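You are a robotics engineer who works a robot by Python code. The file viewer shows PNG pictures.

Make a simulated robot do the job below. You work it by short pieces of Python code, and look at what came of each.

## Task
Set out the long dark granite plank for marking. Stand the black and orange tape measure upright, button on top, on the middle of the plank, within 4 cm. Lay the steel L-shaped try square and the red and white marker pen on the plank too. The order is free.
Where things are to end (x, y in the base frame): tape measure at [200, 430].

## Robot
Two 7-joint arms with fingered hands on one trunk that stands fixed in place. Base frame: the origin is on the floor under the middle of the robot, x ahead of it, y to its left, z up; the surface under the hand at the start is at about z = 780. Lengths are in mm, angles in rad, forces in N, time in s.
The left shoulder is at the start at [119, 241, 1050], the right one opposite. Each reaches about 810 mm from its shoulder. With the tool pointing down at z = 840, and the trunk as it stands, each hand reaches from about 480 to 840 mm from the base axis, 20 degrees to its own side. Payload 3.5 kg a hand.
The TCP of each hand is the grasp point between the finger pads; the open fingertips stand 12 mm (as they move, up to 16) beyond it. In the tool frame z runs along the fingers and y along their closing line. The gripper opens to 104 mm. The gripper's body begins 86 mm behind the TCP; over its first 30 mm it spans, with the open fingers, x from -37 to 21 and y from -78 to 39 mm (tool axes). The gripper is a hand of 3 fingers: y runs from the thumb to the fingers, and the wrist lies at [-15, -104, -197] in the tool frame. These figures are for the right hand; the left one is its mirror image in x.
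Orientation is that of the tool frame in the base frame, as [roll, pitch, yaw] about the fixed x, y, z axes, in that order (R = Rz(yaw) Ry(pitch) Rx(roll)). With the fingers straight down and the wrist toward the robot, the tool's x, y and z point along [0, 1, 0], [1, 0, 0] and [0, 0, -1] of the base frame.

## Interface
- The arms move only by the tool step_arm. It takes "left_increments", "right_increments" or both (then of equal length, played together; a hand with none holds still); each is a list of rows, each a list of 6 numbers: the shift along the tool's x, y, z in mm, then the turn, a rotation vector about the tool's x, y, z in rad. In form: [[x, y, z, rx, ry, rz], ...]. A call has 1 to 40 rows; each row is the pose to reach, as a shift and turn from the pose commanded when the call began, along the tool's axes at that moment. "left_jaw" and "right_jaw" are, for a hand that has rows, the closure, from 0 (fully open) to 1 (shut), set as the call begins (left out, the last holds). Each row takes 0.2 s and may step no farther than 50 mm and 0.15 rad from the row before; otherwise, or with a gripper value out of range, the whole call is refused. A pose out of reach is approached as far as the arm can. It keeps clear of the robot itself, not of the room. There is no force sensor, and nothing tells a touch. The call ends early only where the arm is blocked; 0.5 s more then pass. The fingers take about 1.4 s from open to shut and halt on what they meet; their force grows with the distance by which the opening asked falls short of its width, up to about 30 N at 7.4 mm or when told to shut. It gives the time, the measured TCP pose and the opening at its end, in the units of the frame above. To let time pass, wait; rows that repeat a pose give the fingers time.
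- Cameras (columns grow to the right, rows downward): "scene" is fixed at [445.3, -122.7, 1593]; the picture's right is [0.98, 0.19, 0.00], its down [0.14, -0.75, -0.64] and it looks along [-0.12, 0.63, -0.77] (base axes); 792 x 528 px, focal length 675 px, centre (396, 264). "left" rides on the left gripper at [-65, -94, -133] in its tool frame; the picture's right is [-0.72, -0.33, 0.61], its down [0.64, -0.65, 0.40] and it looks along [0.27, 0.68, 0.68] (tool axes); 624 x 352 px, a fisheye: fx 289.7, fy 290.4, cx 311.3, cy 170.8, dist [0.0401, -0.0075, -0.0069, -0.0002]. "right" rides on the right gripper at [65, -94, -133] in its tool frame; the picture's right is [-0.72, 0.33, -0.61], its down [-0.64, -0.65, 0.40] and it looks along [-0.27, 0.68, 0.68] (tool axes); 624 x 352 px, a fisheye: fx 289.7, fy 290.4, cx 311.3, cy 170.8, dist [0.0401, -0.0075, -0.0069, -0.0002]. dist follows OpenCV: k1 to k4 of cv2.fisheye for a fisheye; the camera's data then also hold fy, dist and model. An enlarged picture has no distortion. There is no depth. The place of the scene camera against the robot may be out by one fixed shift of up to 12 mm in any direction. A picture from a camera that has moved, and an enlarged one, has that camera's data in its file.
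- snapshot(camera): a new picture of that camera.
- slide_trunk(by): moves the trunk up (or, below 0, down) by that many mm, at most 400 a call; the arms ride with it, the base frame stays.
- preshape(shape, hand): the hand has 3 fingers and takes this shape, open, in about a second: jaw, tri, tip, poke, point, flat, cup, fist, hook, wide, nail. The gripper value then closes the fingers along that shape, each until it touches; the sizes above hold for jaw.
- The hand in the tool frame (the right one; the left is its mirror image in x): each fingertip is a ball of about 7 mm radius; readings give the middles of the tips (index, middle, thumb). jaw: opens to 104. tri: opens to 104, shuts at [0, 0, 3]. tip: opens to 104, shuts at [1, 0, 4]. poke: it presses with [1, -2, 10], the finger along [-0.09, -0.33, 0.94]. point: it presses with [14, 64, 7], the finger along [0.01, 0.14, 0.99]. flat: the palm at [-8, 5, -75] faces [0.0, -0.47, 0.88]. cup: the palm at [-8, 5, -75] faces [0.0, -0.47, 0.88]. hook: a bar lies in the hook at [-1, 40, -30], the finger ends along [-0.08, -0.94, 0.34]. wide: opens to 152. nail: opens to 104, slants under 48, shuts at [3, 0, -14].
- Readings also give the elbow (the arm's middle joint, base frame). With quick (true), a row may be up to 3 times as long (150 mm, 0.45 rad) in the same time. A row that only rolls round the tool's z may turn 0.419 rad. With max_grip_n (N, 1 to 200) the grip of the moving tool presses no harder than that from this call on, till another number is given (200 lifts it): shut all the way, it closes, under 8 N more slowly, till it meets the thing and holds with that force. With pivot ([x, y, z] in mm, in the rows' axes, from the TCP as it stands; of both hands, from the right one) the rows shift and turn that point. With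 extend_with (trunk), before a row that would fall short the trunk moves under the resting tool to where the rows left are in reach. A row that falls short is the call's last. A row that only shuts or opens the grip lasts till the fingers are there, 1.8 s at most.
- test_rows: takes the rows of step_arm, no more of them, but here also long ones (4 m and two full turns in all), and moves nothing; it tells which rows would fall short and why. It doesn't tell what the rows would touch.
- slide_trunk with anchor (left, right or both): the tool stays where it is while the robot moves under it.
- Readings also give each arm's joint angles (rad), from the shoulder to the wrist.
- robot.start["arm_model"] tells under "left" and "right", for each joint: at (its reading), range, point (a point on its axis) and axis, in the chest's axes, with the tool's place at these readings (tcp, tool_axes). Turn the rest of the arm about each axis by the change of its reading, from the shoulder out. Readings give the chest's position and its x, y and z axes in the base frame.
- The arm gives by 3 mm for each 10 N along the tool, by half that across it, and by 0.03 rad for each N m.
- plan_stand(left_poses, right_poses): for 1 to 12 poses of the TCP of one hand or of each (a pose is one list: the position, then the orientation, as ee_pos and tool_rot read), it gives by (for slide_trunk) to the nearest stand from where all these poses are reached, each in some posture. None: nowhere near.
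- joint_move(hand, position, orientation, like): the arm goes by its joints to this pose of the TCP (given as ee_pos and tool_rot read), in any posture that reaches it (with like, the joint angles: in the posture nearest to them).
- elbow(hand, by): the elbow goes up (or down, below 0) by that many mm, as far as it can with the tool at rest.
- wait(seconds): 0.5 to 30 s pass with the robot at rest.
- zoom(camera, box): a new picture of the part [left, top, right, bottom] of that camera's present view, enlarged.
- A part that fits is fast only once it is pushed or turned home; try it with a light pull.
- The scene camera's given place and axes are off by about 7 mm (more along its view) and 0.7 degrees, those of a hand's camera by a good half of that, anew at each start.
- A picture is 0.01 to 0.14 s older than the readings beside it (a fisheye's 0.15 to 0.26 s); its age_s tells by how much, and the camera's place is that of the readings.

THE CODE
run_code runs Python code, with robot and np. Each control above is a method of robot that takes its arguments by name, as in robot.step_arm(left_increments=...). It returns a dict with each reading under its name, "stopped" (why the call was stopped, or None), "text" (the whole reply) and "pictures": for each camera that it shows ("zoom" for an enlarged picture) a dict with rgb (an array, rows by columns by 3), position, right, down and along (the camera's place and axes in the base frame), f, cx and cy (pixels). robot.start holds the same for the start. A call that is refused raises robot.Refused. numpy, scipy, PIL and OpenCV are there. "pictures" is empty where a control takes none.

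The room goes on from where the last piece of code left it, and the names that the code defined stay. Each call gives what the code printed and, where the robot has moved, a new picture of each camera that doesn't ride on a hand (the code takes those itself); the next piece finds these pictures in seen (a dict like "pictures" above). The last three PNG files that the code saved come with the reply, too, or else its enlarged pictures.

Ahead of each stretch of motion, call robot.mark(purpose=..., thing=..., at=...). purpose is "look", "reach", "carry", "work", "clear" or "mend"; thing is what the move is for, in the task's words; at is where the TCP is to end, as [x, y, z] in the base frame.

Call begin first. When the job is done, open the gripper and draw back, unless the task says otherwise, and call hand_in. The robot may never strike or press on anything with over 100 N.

Request:
begin()

```text
The code runs in /workdir/runs/start0.
clock: 0.0
left_ee_pos: [325.2, 465.8, 1072.4]
left_tool_rot: [-3.141, 0.0, 1.571]
left_grip_width: 103.6
left_shape: jaw
left_fingertips: [[-6.2, 57.7, 3.1], [11.2, 59.7, 3.5], [-0.6, -59.4, 2.7]]
left_joint angles: [-0.276, 1.367, 1.677, 2.096, 1.752, -2.011, 0.358]
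left_elbow: [96.9, 544.5, 1024.8]
right_ee_pos: [479.9, 93.1, 1063.0]
right_tool_rot: [-3.141, 0.0, 1.571]
right_grip_width: 103.7
right_shape: jaw
right_fingertips: [[6.0, 58.5, 2.6], [-11.2, 58.7, 4.4], [1.0, -58.6, 1.9]]
right_joint angles: [2.379, -0.052, -1.398, 1.524, -1.7, 1.744, -1.588]
right_elbow: [375.6, -197.4, 1206.6]
trunk travel left (down, up): [-150.0, 604.0]
chest position: [100.2, -0.4, 1055.0]
chest axes: [[0.9606, 0.0002, -0.2779], [-0.0002, 1.0, 0.0], [0.2779, 0.0001, 0.9606]]
at 0 s; pictures: scene
```

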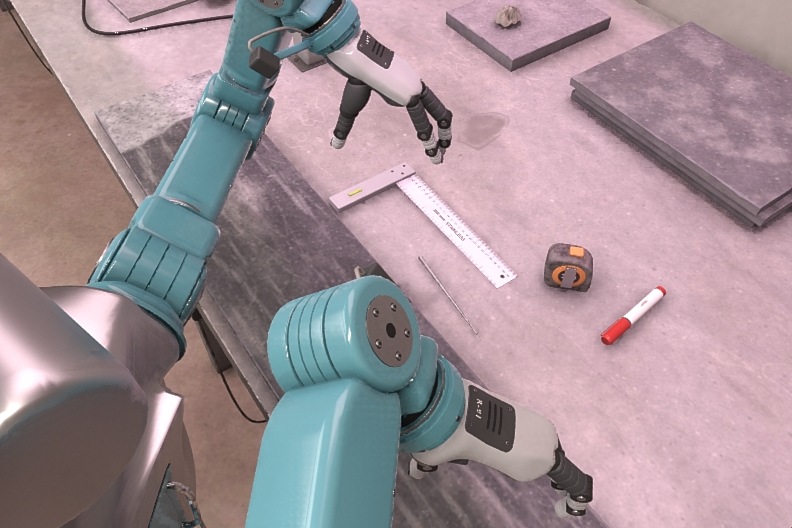

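```python
import numpy as np, json
from PIL import Image
s=robot.start
print({k:(v if k not in('pictures',) else None) for k,v in s.items()})
for c,p in s['pictures'].items(): print(c,{k:v for k,v in p.items() if k!='rgb'})
L=robot.snapshot(camera='left'); R=robot.snapshot(camera='right')
for n,r in (('left',L),('right',R)):
    p=r['pictures'][n]; print({k:v for k,v in p.items() if k!='rgb'})
    Image.fromarray(p['rgb']).resize((1248,704),Image.LANCZOS).save(n+'0.png')
Image.fromarray(s['pictures']['scene']['rgb']).resize((1584,1056),Image.LANCZOS).save('scene0.png')
```

```text
{'stopped': None, 'text': 'clock: 0.0\nleft_ee_pos: [325.2, 465.8, 1072.4]\nleft_tool_rot: [-3.141, 0.0, 1.571]\nleft_grip_width: 103.6\nleft_shape: jaw\nleft_fingertips: [[-6.2, 57.7, 3.1], [11.2, 59.7, 3.5], [-0.6, -59.4, 2.7]]\nleft_joint angles: [-0.276, 1.367, 1.677, 2.096, 1.752, -2.011, 0.358]\nleft_elbow: [96.9, 544.5, 1024.8]\nright_ee_pos: [479.9, 93.1, 1063.0]\nright_tool_rot: [-3.141, 0.0, 1.571]\nright_grip_width: 103.7\nright_shape: jaw\nright_fingertips: [[6.0, 58.5, 2.6], [-11.2, 58.7, 4.4], [1.0, -58.6, 1.9]]\nright_joint angles: [2.379, -0.052, -1.398, 1.524, -1.7, 1.744, -1.588]\nright_elbow: [375.6, -197.4, 1206.6]\ntrunk travel left (down, up): [-150.0, 604.0]\nchest position: [100.2, -0.4, 1055.0]\nchest axes: [[0.9606, 0.0002, -0.2779], [-0.0002, 1.0, 0.0], [0.2779, 0.0001, 0.9606]]', 'clock': 0.0, 'left_ee_pos': [325.2, 465.8, 1072.4], 'left_tool_rot': [-3.141, 0.0, 1.571], 'left_grip_width': 103.6, 'left_shape': 'jaw', 'left_fingertips': [[-6.2, 57.7, 3.1], [11.2, 59.7, 3.5], [-0.6, -59.4, 2.7]], 'left_joint angles': [-0.276, 1.367, 1.677, 2.096, 1.752, -2.011, 0.358], 'left_elbow': [96.9, 544.5, 1024.8], 'right_ee_pos': [479.9, 93.1, 1063.0], 'right_tool_rot': [-3.141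, 0.0, 1.571], 'right_grip_width': 103.7, 'right_shape': 'jaw', 'right_fingertips': [[6.0, 58.5, 2.6], [-11.2, 58.7, 4.4], [1.0, -58.6, 1.9]], 'right_joint angles': [2.379, -0.052, -1.398, 1.524, -1.7, 1.744, -1.588], 'right_elbow': [375.6, -197.4, 1206.6], 'trunk travel left (down, up)': [-150.0, 604.0], 'chest position': [100.2, -0.4, 1055.0], 'chest axes': [[0.9606, 0.0002, -0.2779], [-0.0002, 1.0, 0.0], [0.2779, 0.0001, 0.9606]], 'pictures': None, 'arm_model': {'left': {'at': [-0.27559, 1.36694, 1.67744, 2.09631, 1.75161, -2.0101, 0.35779], 'range': [[-1.15192, 2.96706], [-0.40143, 2.56563], [-2.56563, 2.56563], [0.03491, 2.51327], [-2.86234, 2.86234], [-2.00713, 2.00713], [-3.00197, 3.00197]], 'point': [[20.0, 173.5, 0.0], [20.0, 240.5, 0.0], [15.0, 329.1, -17.6], [8.1, 541.7, -31.0], [24.0, 540.6, 61.2], [55.9, 480.6, 237.9], [99.9, 480.6, 204.9]], 'axis': [[0.0, -1.0, 0.0], [0.9623, 0.0, -0.2721], [0.0551, -0.9793, 0.1949], [0.9852, 0.0216, -0.1703], [-0.1682, 0.3171, -0.9333], [-0.2105, -0.9366, -0.2803], [-0.8, 0.0003, 0.5999]], 'slides': [False, False, False, False, False, False, False], 'tcp': [211.0, 465.5, 77.4], 'tool_axes': [[0.0004, 1.0, 0.0001], [0.9606, -0.0005, 0.2779], [0.2779, 0.0, -0.9606]]}, 'right': {'at': [2.37836, -0.05288, -1.39766, 1.52332, -1.70065, 1.74306, -1.58738], 'range': [[-1.15192, 2.96706], [-0.40143, 2.56563], [-2.56563, 2.56563], [0.03491, 2.51327], [-2.86234, 2.86234], [-2.00713, 2.00713], [-3.00197, 3.00197]], 'point': [[20.0, -173.5, 0.0], [20.0, -240.5, 0.0], [82.5, -235.7, 65.3], [223.6, -196.3, 220.0], [232.3, -108.4, 250.9], [208.1, 78.1, 272.8], [252.1, 78.1, 239.8]], 'axis': [[0.0, -1.0, 0.0], [0.7226, 0.0, -0.6913], [0.6903, 0.0528, 0.7216], [-0.7055, -0.172, 0.6875], [-0.1275, 0.9851, 0.1157], [-0.5999, 0.0163, -0.7999],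 [0.8, 0.0001, -0.6]], 'slides': [False, False, False, False, False, False, False], 'tcp': [363.3, 93.2, 112.3], 'tool_axes': [[-0.0002, 1.0, -0.0002], [0.9606, 0.0003, 0.2778], [0.2778, -0.0001, -0.9606]]}}}
scene {'position': array([ 445.3, -122.7, 1593. ]), 'right': array([0.9821, 0.1882, 0.    ]), 'down': array([ 0.1445, -0.7541, -0.6407]), 'along': array([-0.1206,  0.6292, -0.7678]), 'f': 674.7, 'cx': 396.0, 'cy': 264.0, 'age_s': 0.091}
right {'position': array([ 386.3,  158.2, 1195.9]), 'right': array([ 0.3259, -0.7207,  0.6119]), 'down': array([-0.653 , -0.6396, -0.4056]), 'along': array([ 0.6836, -0.2674, -0.679 ]), 'f': 289.7, 'cx': 311.3, 'cy': 170.8, 'fy': 290.4, 'dist': array([ 0.0401, -0.0075, -0.0069, -0.0002]), 'model': 'fisheye', 'age_s': 0.233}
left {'position': array([ 229. ,  400.8, 1205.7]), 'right': array([-0.326 , -0.7199, -0.6128]), 'down': array([-0.6529,  0.6402, -0.4048]), 'along': array([ 0.6837,  0.2682, -0.6787]), 'f': 289.7, 'cx': 311.3, 'cy': 170.8, 'fy': 290.4, 'dist': array([ 0.0401, -0.0075, -0.0069, -0.0002]), 'model': 'fisheye', 'age_s': 0.229}
{'position': array([ 229. ,  400.8, 1205.7]), 'right': array([-0.326 , -0.7199, -0.6128]), 'down': array([-0.6529,  0.6402, -0.4048]), 'along': array([ 0.6837,  0.2682, -0.6787]), 'f': 289.7, 'cx': 311.3, 'cy': 170.8, 'fy': 290.4, 'dist': array([ 0.0401, -0.0075, -0.0069, -0.0002]), 'model': 'fisheye', 'age_s': 0.229}
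{'position': array([ 386.3,  158.2, 1195.9]), 'right': array([ 0.3259, -0.7207,  0.6119]), 'down': array([-0.653 , -0.6396, -0.4056]), 'along': array([ 0.6836, -0.2674, -0.679 ]), 'f': 289.7, 'cx': 311.3, 'cy': 170.8, 'fy': 290.4, 'dist': array([ 0.0401, -0.0075, -0.0069, -0.0002]), 'model': 'fisheye', 'age_s': 0.233}
at 0 s; pictures: left0.png, right0.png, scene0.png
```

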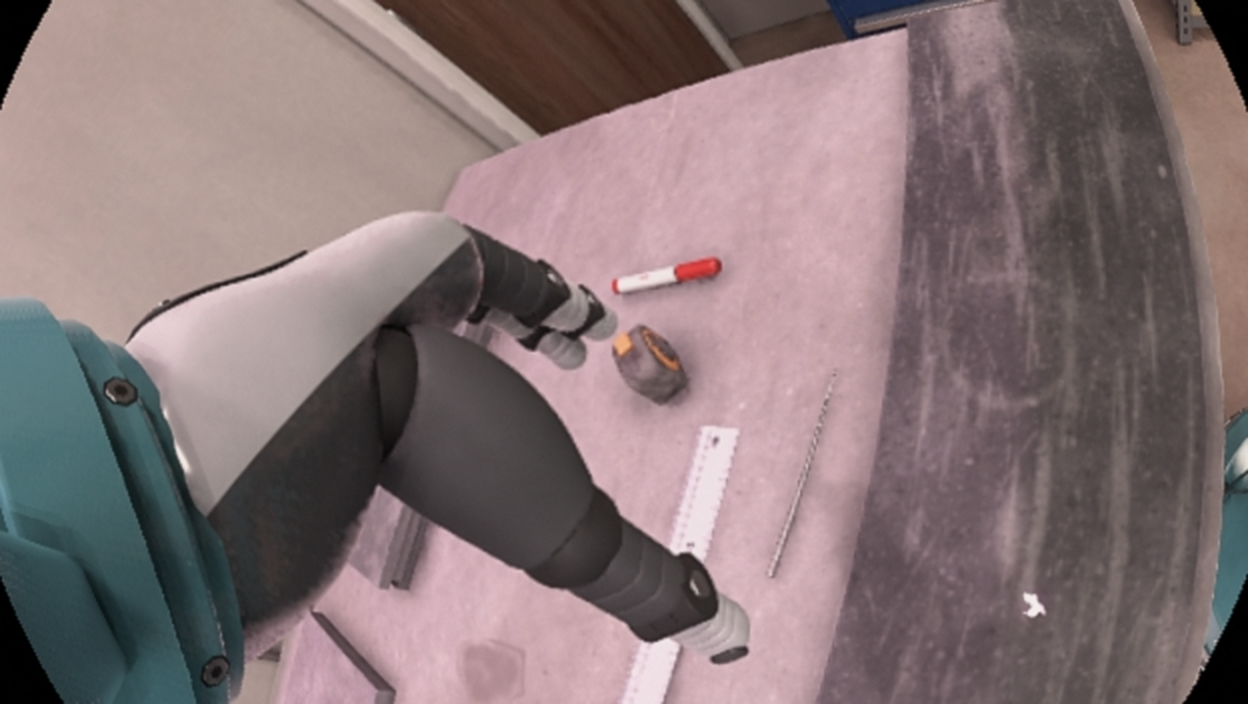

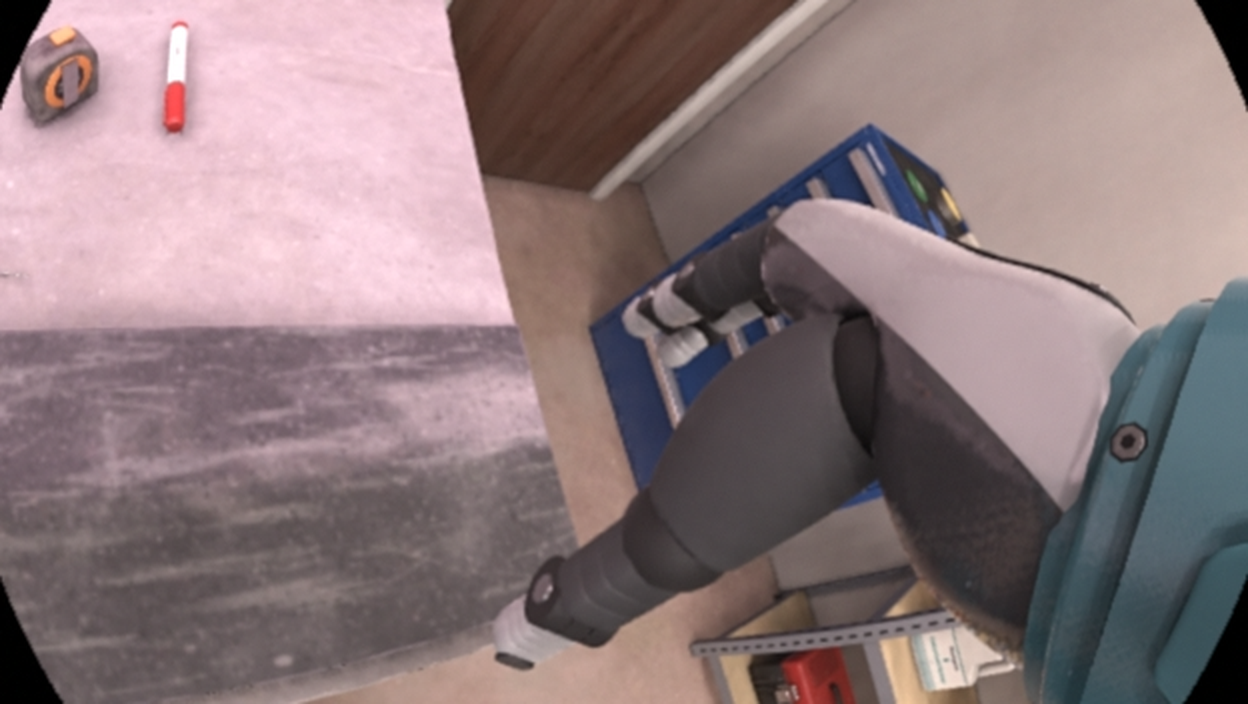

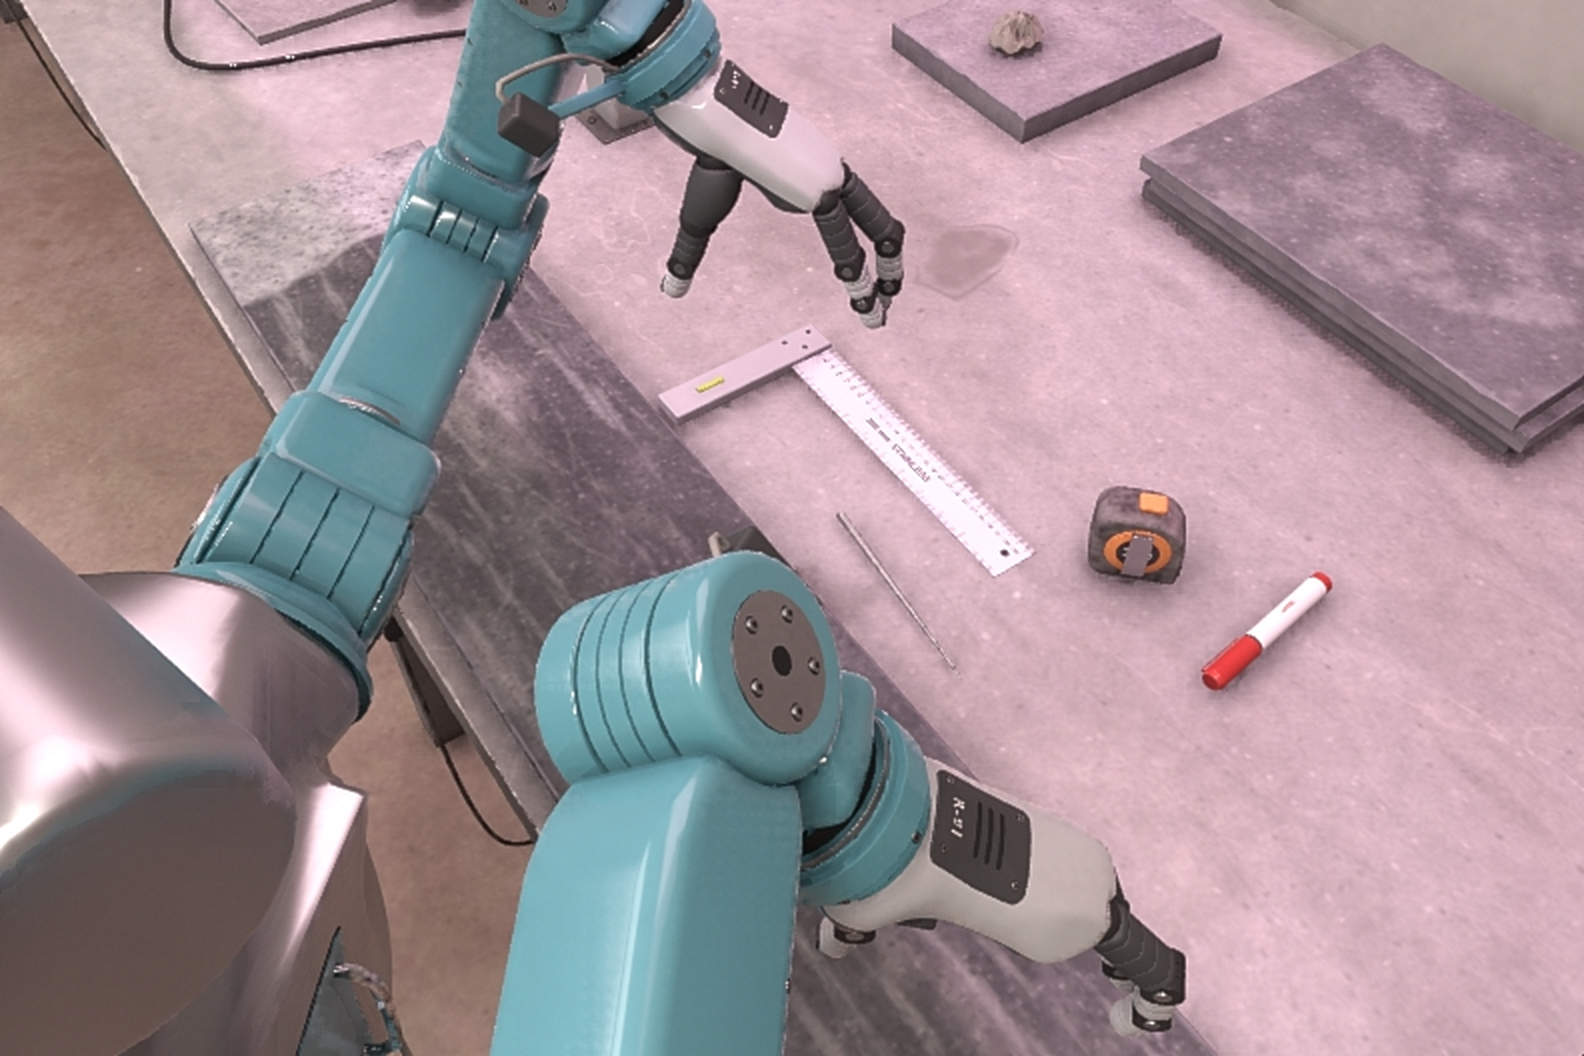

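```python
z1=robot.zoom(camera='scene',box=[520,220,690,360])['pictures']['zoom']
z2=robot.zoom(camera='scene',box=[310,140,540,350])['pictures']['zoom']
z3=robot.zoom(camera='scene',box=[60,40,300,240])['pictures']['zoom']
for z in (z1,z2,z3): print(z['rgb'].shape,{k:v for k,v in z.items() if k!='rgb'})
```

```text
(528, 792, 3) {'position': array([ 445.3, -122.7, 1593. ]), 'right': array([0.9821, 0.1882, 0.    ]), 'down': array([ 0.1445, -0.7541, -0.6407]), 'along': array([-0.1206,  0.6292, -0.7678]), 'f': 2544.7, 'cx': -392.2, 'cy': 165.9, 'age_s': 0.091}
(528, 792, 3) {'position': array([ 445.3, -122.7, 1593. ]), 'right': array([0.9821, 0.1882, 0.    ]), 'down': array([ 0.1445, -0.7541, -0.6407]), 'along': array([-0.1206,  0.6292, -0.7678]), 'f': 1696.4, 'cx': 323.1, 'cy': 311.8, 'age_s': 0.091}
(528, 792, 3) {'position': array([ 445.3, -122.7, 1593. ]), 'right': array([0.9821, 0.1882, 0.    ]), 'down': array([ 0.1445, -0.7541, -0.6407]), 'along': array([-0.1206,  0.6292, -0.7678]), 'f': 1781.3, 'cx': 966.2, 'cy': 591.4, 'age_s': 0.091}
at 0 s; pictures: 004_zoom.png, 005_zoom.png, 006_zoom.png
```

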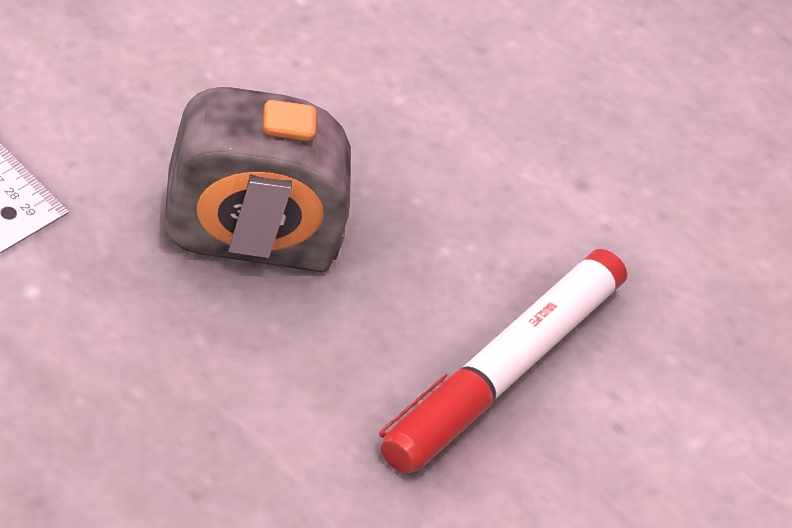

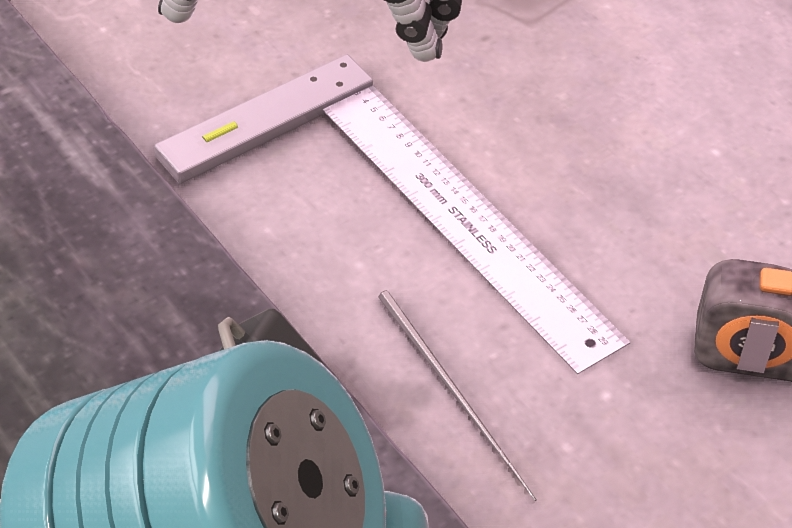

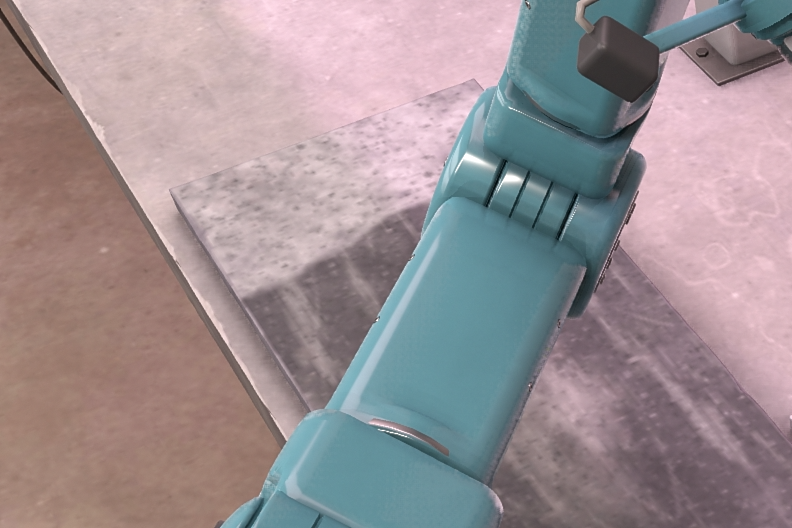

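```python
import cv2
from scipy.spatial.transform import Rotation as Rot
np.set_printoptions(precision=1,suppress=True)
def ray(p,u,v):
    x=(u-p['cx'])/p['f']; y=(v-p['cy'])/p.get('fy',p['f'])
    if p.get('model')=='fisheye':
        td=np.hypot(x,y); k=p['dist']; t=td
        for _ in range(20):
            t=td/(1+k[0]*t**2+k[1]*t**4+k[2]*t**6+k[3]*t**8)
        d=np.array([x/td*np.sin(t),y/td*np.sin(t),np.cos(t)])
    else: d=np.array([x,y,1.])
    D=d[0]*np.array(p['right'])+d[1]*np.array(p['down'])+d[2]*np.array(p['along'])
    return np.array(p['position'],float),D/np.linalg.norm(D)
def onz(p,u,v,z):
    o,d=ray(p,u,v); return o+d*(z-o[2])/d[2]
def proj(p,X):
    X=np.array(X,float)-p['position']; c=np.array([X@p['right'],X@p['down'],X@p['along']])
    if p.get('model')=='fisheye':
        r=np.hypot(c[0],c[1]); t=np.arctan2(r,c[2]); k=p['dist']
        td=t*(1+k[0]*t**2+k[1]*t**4+k[2]*t**6+k[3]*t**8)
        return np.array([p['cx']+p['f']*td*c[0]/r,p['cy']+p['fy']*td*c[1]/r])
    return np.array([p['cx']+p['f']*c[0]/c[2],p['cy']+p.get('fy',p['f'])*c[1]/c[2]])
def tri(*obs):
    A=np.zeros((3,3));b=np.zeros(3);rs=[]
    for p,u,v in obs:
        o,d=ray(p,u,v);M=np.eye(3)-np.outer(d,d);A+=M;b+=M@o;rs.append((o,M))
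    X=np.linalg.solve(A,b); return X,[round(float(np.linalg.norm(M@(X-o))),1) for o,M in rs]
S0=robot.start['pictures']['scene'];L0=L['pictures']['left'];R0=R['pictures']['right']
print('pen end',tri((z1,607,262),(L0,616/2,287/2),(R0,180/2,25/2)))
print('pen cap',tri((z1,399,455),(L0,720/2,266/2),(R0,174/2,128/2)))
print('button',tri((z1,290,117),(L0,623/2,344/2),(R0,63/2,36/2)))
print('hole',tri((z2,590,343),(L0,716/2,441/2)))
print('scriber end',tri((z2,384,294),(L0,771/2,575/2)))
print('scriber tip',tri((z2,535,500),(L0,835/2,370/2),(R0,22/2,274/2)))
for z in (760,780):
  print(z)
  for n,(p,u,v) in dict(c1=(z3,171,190),c2=(z3,475,79),e1=(z3,620,247),e2=(z2,160,175),e3=(z2,465,525),n1=(z3,305,405),n2=(S0,275,395),far=(R0,517/2,326/2),farn=(R0,565/2,600/2)).items(): print(n,onz(p,u,v,z))
```

```text
pen end (array([712.1, 543.1, 800.2]), [7.6, 4.1, 3.6])
pen cap (array([631. , 437.9, 798.5]), [7.7, 3.7, 4.1])
button (array([578.7, 542.2, 857.8]), [8.0, 3.0, 5.2])
hole (array([480. , 529.3, 799.4]), [4.3, 4.3])
scriber end (array([353.5, 538. , 808.2]), [3.4, 3.4])
scriber tip (array([459.1, 412.9, 797.9]), [4.5, 0.9, 3.8])
760
c1 [-345.2  832.8  760. ]
c2 [-172.8 1011.1  760. ]
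e1 [  6.2 832.5 760. ]
e2 [181.6 658.9 760. ]
e3 [425.4 417.5 760. ]
n1 [-149.4  636.   760. ]
n2 [194.5 296.5 760. ]
far [744.4  92.7 760. ]
farn [544.3 -72.  760. ]
780
c1 [-326.2  809.9  780. ]
c2 [-158.   983.9  780. ]
e1 [ 16.8 809.6 780. ]
e2 [188.  640.1 780. ]
e3 [425.9 404.6 780. ]
n1 [-135.1  617.8  780. ]
n2 [200.5 286.5 780. ]
far [728.   95.7 780. ]
farn [537.1 -61.4 780. ]
at 0 s; pictures: none, as the robot has not moved
```

```python
def pose(r,h='left'):
    return np.array(r[h+'_ee_pos'],float),Rot.from_euler('xyz',r[h+'_tool_rot']).as_matrix()
za=robot.zoom(camera='scene',box=[320,90,470,190])['pictures']['zoom']
zb=robot.zoom(camera='scene',box=[400,400,610,528])['pictures']['zoom']
from PIL import ImageDraw
def show(p,pts,name,sc=1):
    im=Image.fromarray(p['rgb']).resize((p['rgb'].shape[1]*sc,p['rgb'].shape[0]*sc),Image.LANCZOS);d=ImageDraw.Draw(im)
    for X in pts:
        u,v=proj(p,X)*sc; d.line([u-5,v,u+5,v],fill=(0,255,0));d.line([u,v-5,u,v+5],fill=(0,255,0))
    im.save(name)
def tips(r,h='left'):
    P,Rm=pose(r,h); return [P+Rm@np.array(t) for t in r[h+'_fingertips']]
tl=tips(robot.start);tr=tips(robot.start,'right')
show(za,tl,'a.png');show(zb,tr,'b.png');show(L0,tl,'c.png',2)
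for X in tl: print(X,proj(za,X),proj(L0,X)*2)
for X in tr: print(X,proj(zb,X),proj(R0,X)*2)
```

```text
[ 382.9  459.6 1069.3] [623.1 401.9] [598.5 320.9]
[ 384.9  477.  1068.9] [643.7 352.2] [565.2 347.9]
[ 265.8  465.2 1069.7] [106.5 316.9] [721.3 627.7]
[ 538.4   99.1 1060.4] [615.6 420.1] [647.8 323.6]
[ 538.6   81.9 1058.6] [612.3 504.2] [677.2 355. ]
[ 421.3   94.1 1061.1] [ 64.9 339.9] [523.2 633.6]
at 0 s; pictures: a.png, b.png, c.png
```

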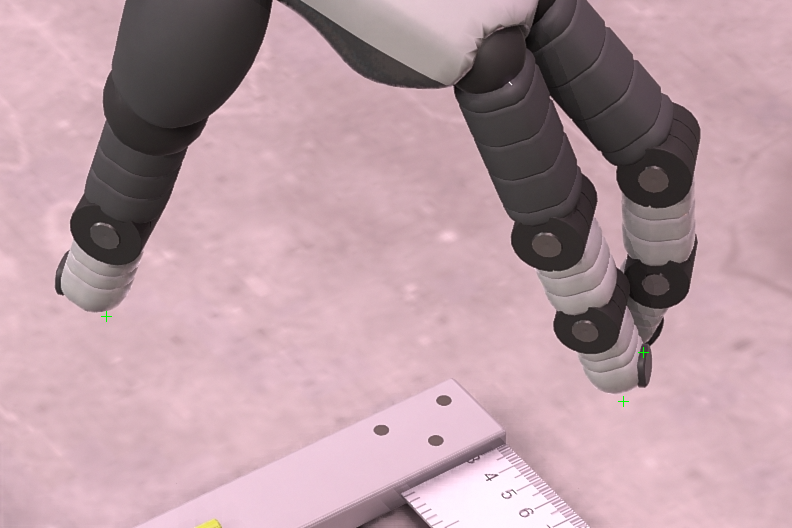

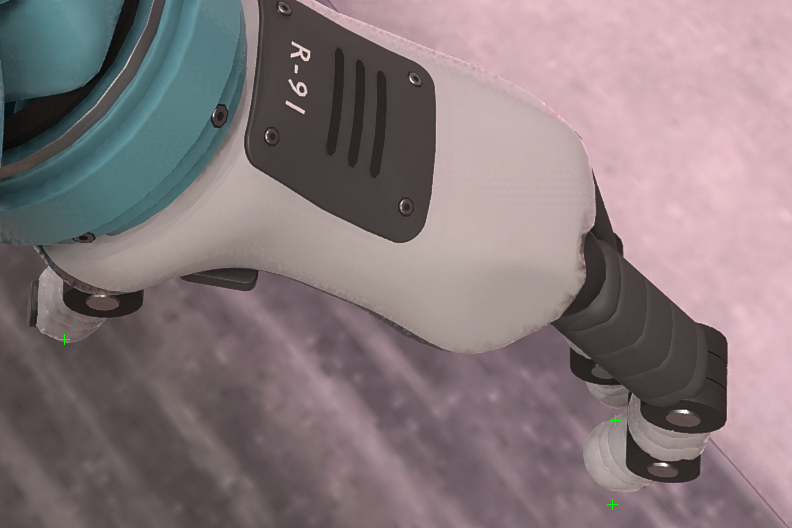

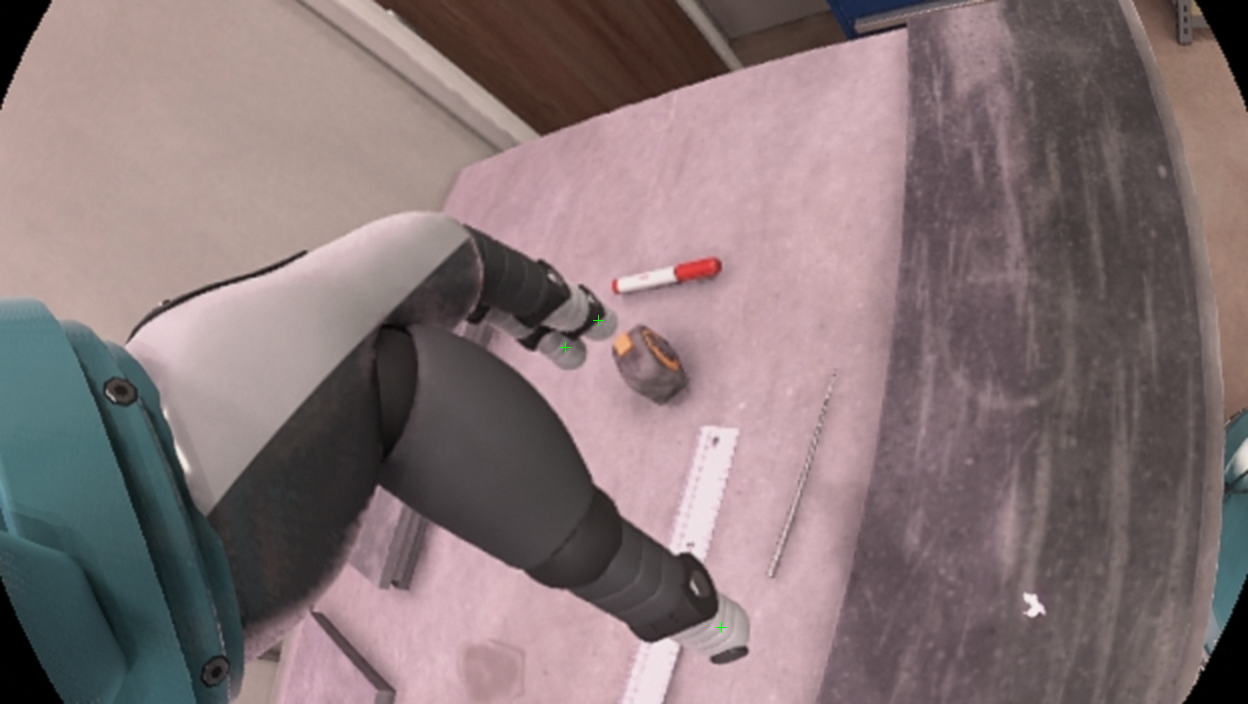

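```python
l1=robot.zoom(camera='left',box=[262,115,382,215])['pictures']['zoom']
l2=robot.zoom(camera='left',box=[290,175,450,345])['pictures']['zoom']
r1=robot.zoom(camera='right',box=[5,0,115,80])['pictures']['zoom']
for z in (l1,l2,r1): print(z['rgb'].shape,{k:v for k,v in z.items() if k!='rgb'})
for z,n in ((l1,'a'),(l2,'b'),(r1,'c')): show(z,[],n+'.png',2)
```

```text
(624, 624, 3) {'position': array([ 229. ,  400.8, 1205.7]), 'right': array([-0.3, -0.7, -0.6]), 'down': array([-0.7,  0.6, -0.4]), 'along': array([ 0.7,  0.3, -0.7]), 'f': 1470.2, 'cx': 254.7, 'cy': 342.7, 'age_s': 0.229}
(624, 624, 3) {'position': array([ 229. ,  400.8, 1205.7]), 'right': array([-0.3, -0.7, -0.6]), 'down': array([-0.7,  0.6, -0.4]), 'along': array([ 0.7,  0.3, -0.7]), 'f': 868.6, 'cx': 93.8, 'cy': -12.6, 'age_s': 0.229}
(624, 624, 3) {'position': array([ 386.3,  158.2, 1195.9]), 'right': array([ 0.3, -0.7,  0.6]), 'down': array([-0.7, -0.6, -0.4]), 'along': array([ 0.7, -0.3, -0.7]), 'f': 353.1, 'cx': 756.9, 'cy': 756.9, 'age_s': 0.233}
at 0 s; pictures: a.png, b.png, c.png
```

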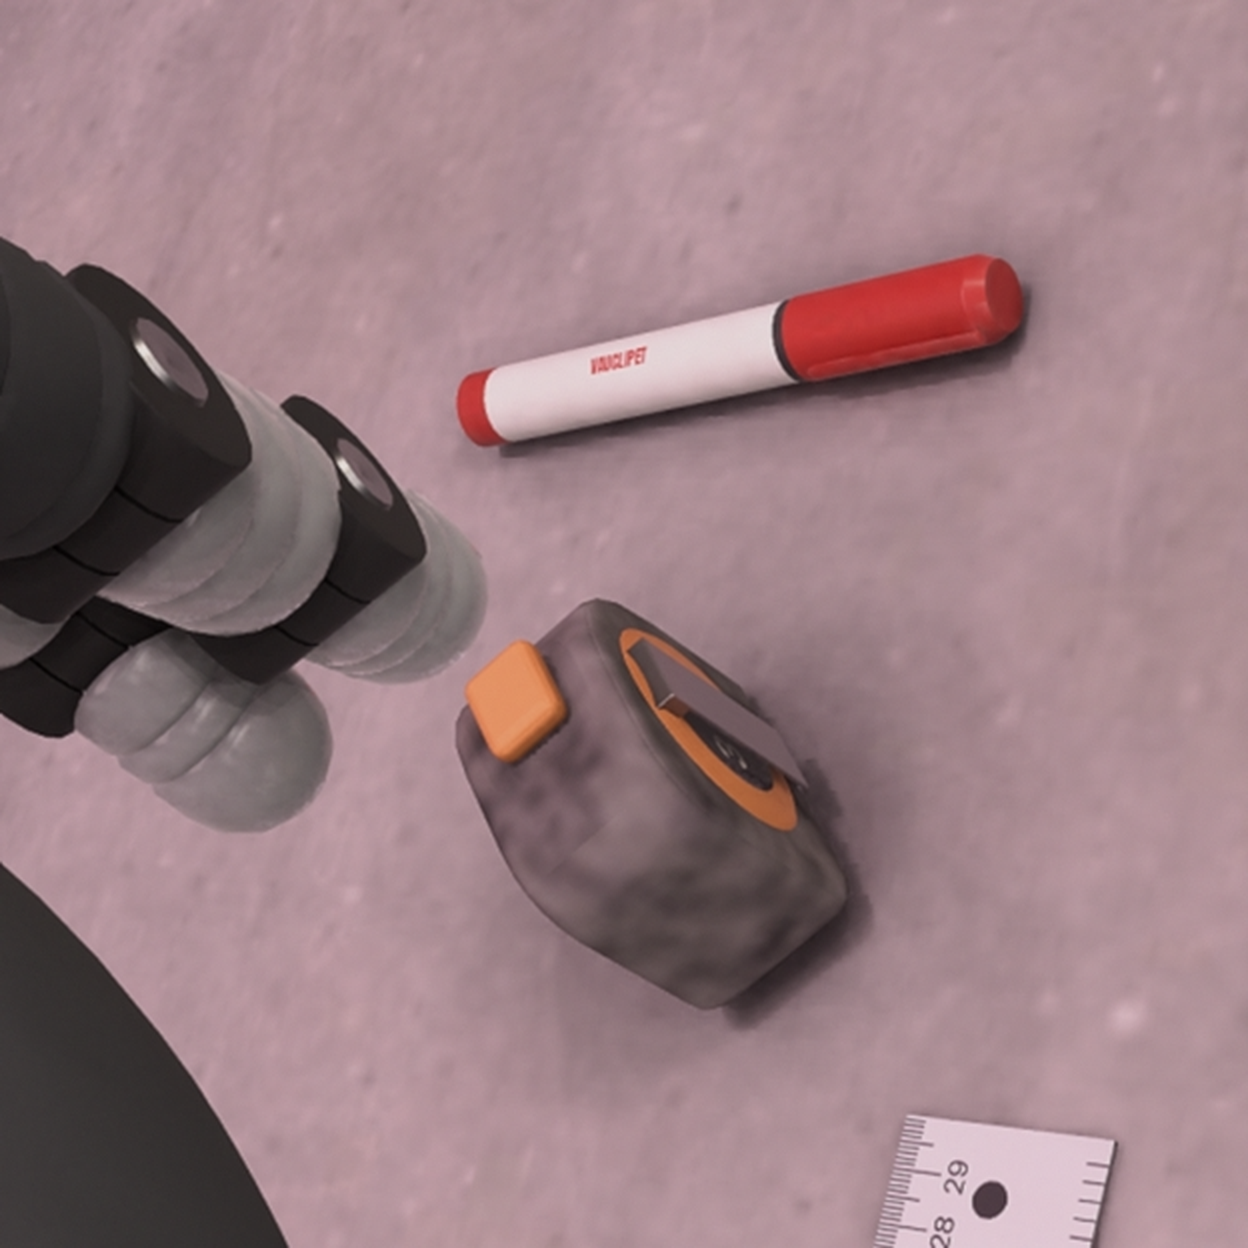

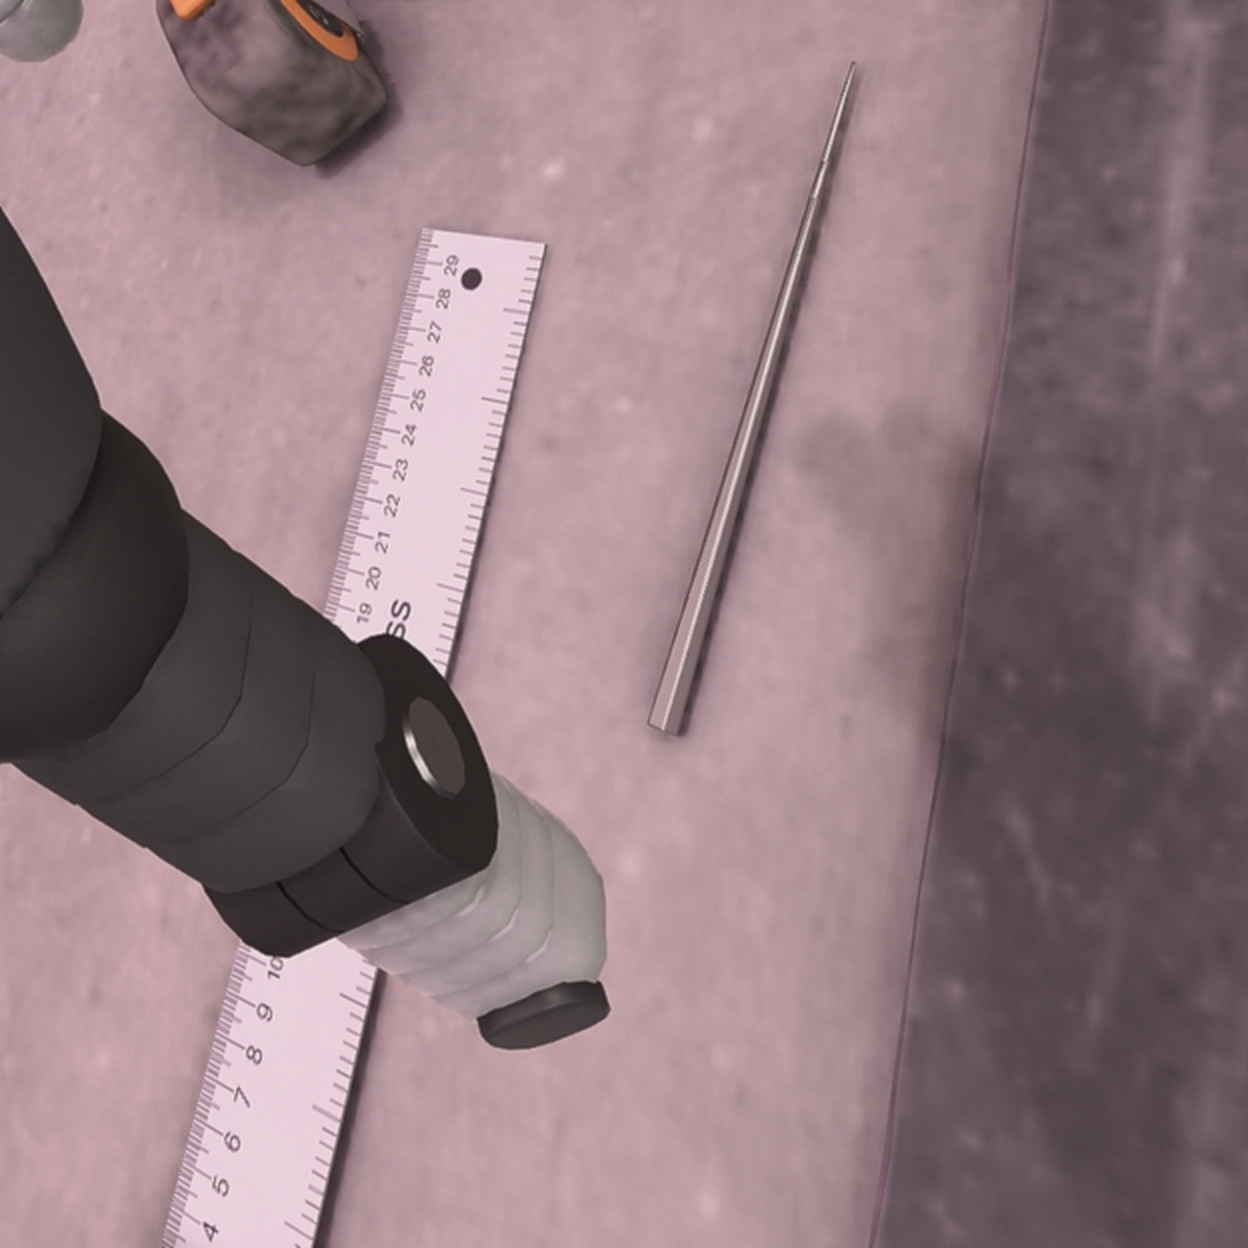

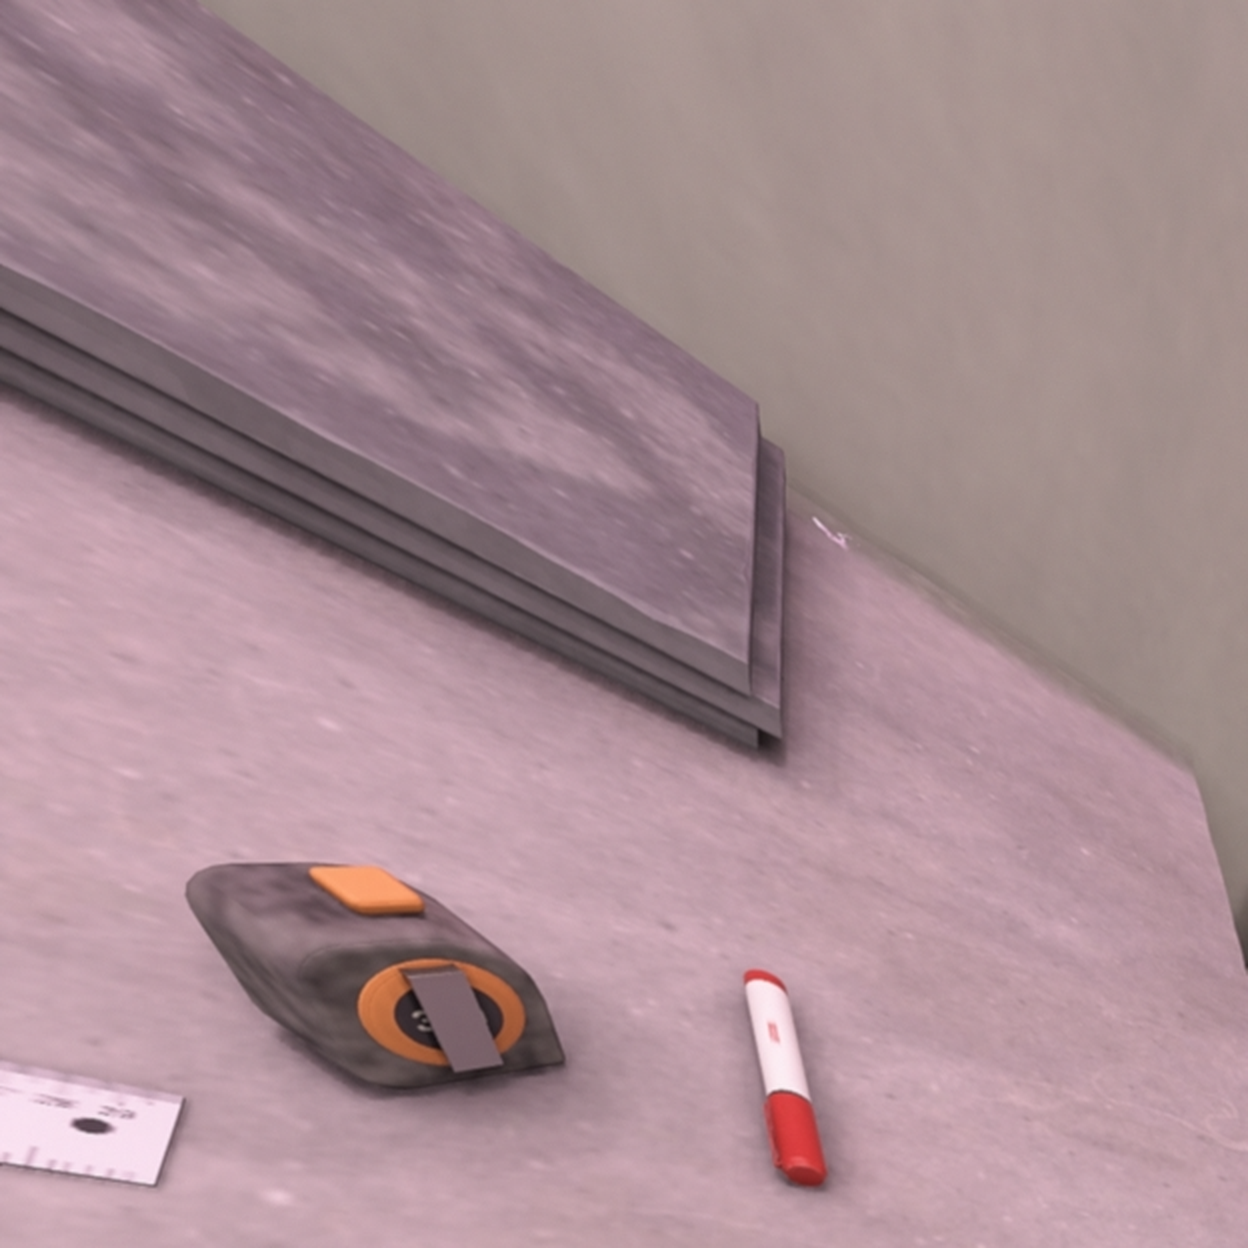

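```python
from scipy.optimize import least_squares
# obs: name -> list of (picture, camname, toolpose or None, u, v, sigma_px)
PL0=pose(robot.start);PR0=pose(robot.start,'right')
def tag(p,cam,tp=None): p['cam']=cam;p['tp']=tp;return p
for p in (S0,z1,z2,z3,za,zb): tag(p,'scene')
for p in (L0,l1,l2): tag(p,'left',PL0)
for p in (R0,r1): tag(p,'right',PR0)
CAM={'scene':np.zeros(6),'left':np.zeros(6),'right':np.zeros(6)}
def cor(p,C=None):
    c=(C or CAM)[p['cam']];A=np.array([p['right'],p['down'],p['along']]).T
    q=dict(p);A2=A@Rot.from_rotvec(c[3:]/1000).as_matrix()
    q['position']=np.array(p['position'])+A@c[:3];q['right'],q['down'],q['along']=A2.T;return q
OB={}
def ob(n,p,u,v,sc=1,s=1.0): OB.setdefault(n,[]).append((p,u/sc,v/sc,s))
for n,lst in {
'A':[(l1,908,1115,2),(l2,424,228,2),(r1,184,1097,2),(z1,68,211,1),(z2,630,343,1)],
'B':[(l1,1115,1140,2),(l2,546,243,2),(r1,157,1186,2),(z2,577,373,1)],
'hole':[(l1,990,1199,2),(l2,471,279,2),(r1,93,1126,2),(z1,9,213,1),(z2,590,343,1)],
'button':[(l1,512,697,2),(r1,366,886,2),(z1,290,117,1)],
'label':[(l1,619,360,2),(r1,773,1032,2),(z1,542,314,1)],
'cap':[(l1,1003,297,2),(r1,806,1175,2),(z1,397,456,1)],
'spot':[(l1,1126,1017,2),(l2,552,168,2),(r1,273,1196,2),(z1,32,292,1)],
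'stip':[(l2,854,63,2),(z2,535,500,1)],
'clipTL':[(z1,249,183,1),(r1,408,975,2),(l1,672,697,2)],
'slab':[(S0,1517,421,2),(r1,749,661,2)],
}.items():
    for p,u,v,sc in lst: ob(n,p,u,v,sc,1.2)
FIX=[(za,95,281,tl[2],6),(za,612,363,tl[0],6),(zb,617,457,tr[1],6),(zb,70,308,tr[2],8),(zb,620,373,tr[0],8),
     (l1,405/2,593/2,tl[0],8),(l1,245/2,745/2,tl[1],8),(l2,530/2,920/2,tl[2],8),(R0,645/2,316/2,tr[0],2),(R0,682/2,347/2,tr[1],2)]
PTS={}
def BA(extra=None,verbose=True):
    names=[n for n in OB if len(OB[n])>1]
    X0=[tri(*[(cor(p),u,v) for p,u,v,s in OB[n]])[0] for n in names]
    x0=np.concatenate([CAM['scene'],CAM['left'],CAM['right']]+X0)
    def un(x): return {'scene':x[:6],'left':x[6:12],'right':x[12:18]},{n:x[18+3*i:21+3*i] for i,n in enumerate(names)}
    def res(x):
        C,P=un(x);r=[C['scene']/np.array([7,7,9,8,8,8]),C['left']/np.array([2.5,2.5,3,5,5,5]),C['right']/np.array([2.5,2.5,3,5,5,5])]
        cache={}
        def cc(p):
            if id(p) not in cache: cache[id(p)]=cor(p,C)
            return cache[id(p)]
        for n in names:
            for p,u,v,s in OB[n]:
                s2=np.hypot(s,p['f']*0.001)
                r.append((proj(cc(p),P[n])-[u,v])/s2)
        for p,u,v,X,s in FIX: r.append((proj(cc(p),X)-[u,v])/s)
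        if extra: r.append(np.atleast_1d(extra(P)))
        return np.concatenate(r)
    o=least_squares(res,x0,loss='soft_l1',f_scale=2)
    C,P=un(o.x);CAM.update(C);PTS.update(P)
    cov=np.linalg.inv(o.jac.T@o.jac);sd=np.sqrt(np.diag(cov))
    if verbose:
        print(C,'cost',o.cost)
        for i,n in enumerate(names): print(n,P[n],sd[18+3*i:21+3*i],[np.round(proj(cor(p),P[n])-[u,v],1).tolist() for p,u,v,s in OB[n]])
        print([np.round(proj(cor(p),X)-[u,v],1).tolist() for p,u,v,X,s in FIX])
BA()
```

```text
{'scene': array([-0.8,  5.7, -0.4, -3.6,  2.2,  7.4]), 'left': array([-1.5, -1.4, -0.9, -0.7,  0.2,  1.5]), 'right': array([-0.3,  0.9,  2. , -4.9,  2.1, 12.2])} cost 9.232948868247252
A [509.7 536.9 785. ] [1.9 2.2 3.5] [[0.1, -0.2], [-0.4, 0.2], [-0.1, 0.0], [-0.1, 1.3], [-0.2, -0.3]]
B [480.8 507.6 784.6] [1.7 2.  3.4] [[0.4, -0.1], [-0.1, 0.1], [-0.2, -0.3], [0.9, 1.1]]
hole [486.1 531.5 785.5] [1.8 2.2 3.5] [[-0.4, 0.2], [0.0, -0.3], [-0.1, -0.1], [-0.6, 0.6], [0.2, 0.6]]
button [584.1 541.6 853.1] [2.2 2.2 2.9] [[-0.5, 0.0], [0.0, -0.2], [-0.7, 1.6]]
label [690.6 506.6 800.2] [2.9 2.4 3.7] [[-0.1, 0.1], [0.2, -0.2], [-0.4, 0.2]]
cap [637.3 436.6 792.1] [2.5 1.9 3.5] [[0.2, -0.0], [-0.2, -0.1], [0.4, 0.1]]
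spot [497.9 494.6 785.2] [1.8 2.  3.4] [[0.3, -0.6], [0.1, 1.0], [0.6, -0.5], [-1.4, -1.7]]
stip [465.1 411.9 788. ] [1.7 1.7 3.4] [[0.4, 0.1], [0.8, -0.6]]
clipTL [572.5 520.3 838.2] [2.1 2.1 3. ] [[0.6, -1.1], [-0.1, 0.5], [0.0, -0.1]]
slab [859.  687.4 843.1] [5.9 6.6 5.8] [[-0.3, -1.3], [0.2, 0.3]]
[[2.1, -0.8], [2.5, -1.9], [-1.5, 3.3], [-1.7, -5.9], [-1.7, 4.0], [1.0, 2.7], [-3.6, -5.4], [-1.3, -2.1], [1.2, 0.8], [-2.3, 1.0]]
at 0 s; pictures: none, as the robot has not moved
```

```python
def projN(p,X):
    X=X-p['position']; c=np.stack([X@p['right'],X@p['down'],X@p['along']],-1)
    if p.get('model')=='fisheye':
        r=np.hypot(c[...,0],c[...,1]); t=np.arctan2(r,c[...,2]); k=p['dist']
        td=t*(1+k[0]*t**2+k[1]*t**4+k[2]*t**6+k[3]*t**8)
        return p['cx']+p['f']*td*c[...,0]/r,p['cy']+p['fy']*td*c[...,1]/r
    return p['cx']+p['f']*c[...,0]/c[...,2],p['cy']+p.get('fy',p['f'])*c[...,1]/c[...,2]
e_s=np.array([1,-1,0])/2**.5;e_t=np.array([1,1,0])/2**.5
def ortho(p,z,s0,s1,t0,t1,res=1.0,es=e_s,et=e_t):
    s,t=np.meshgrid(np.arange(s0,s1,res),np.arange(t1,t0,-res))
    X=s[...,None]*es+t[...,None]*et+np.array([0,0,z])
    u,v=projN(cor(p),X)
    return cv2.remap(p['rgb'],(u-.5).astype('f4'),(v-.5).astype('f4'),cv2.INTER_LINEAR)
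ims=[ortho(p,805,-850,550,280,900) for p in (S0,L0,R0)]
Image.fromarray(np.vstack(ims)).save('a.png')
```

```text
at 0 s; pictures: a.png
```

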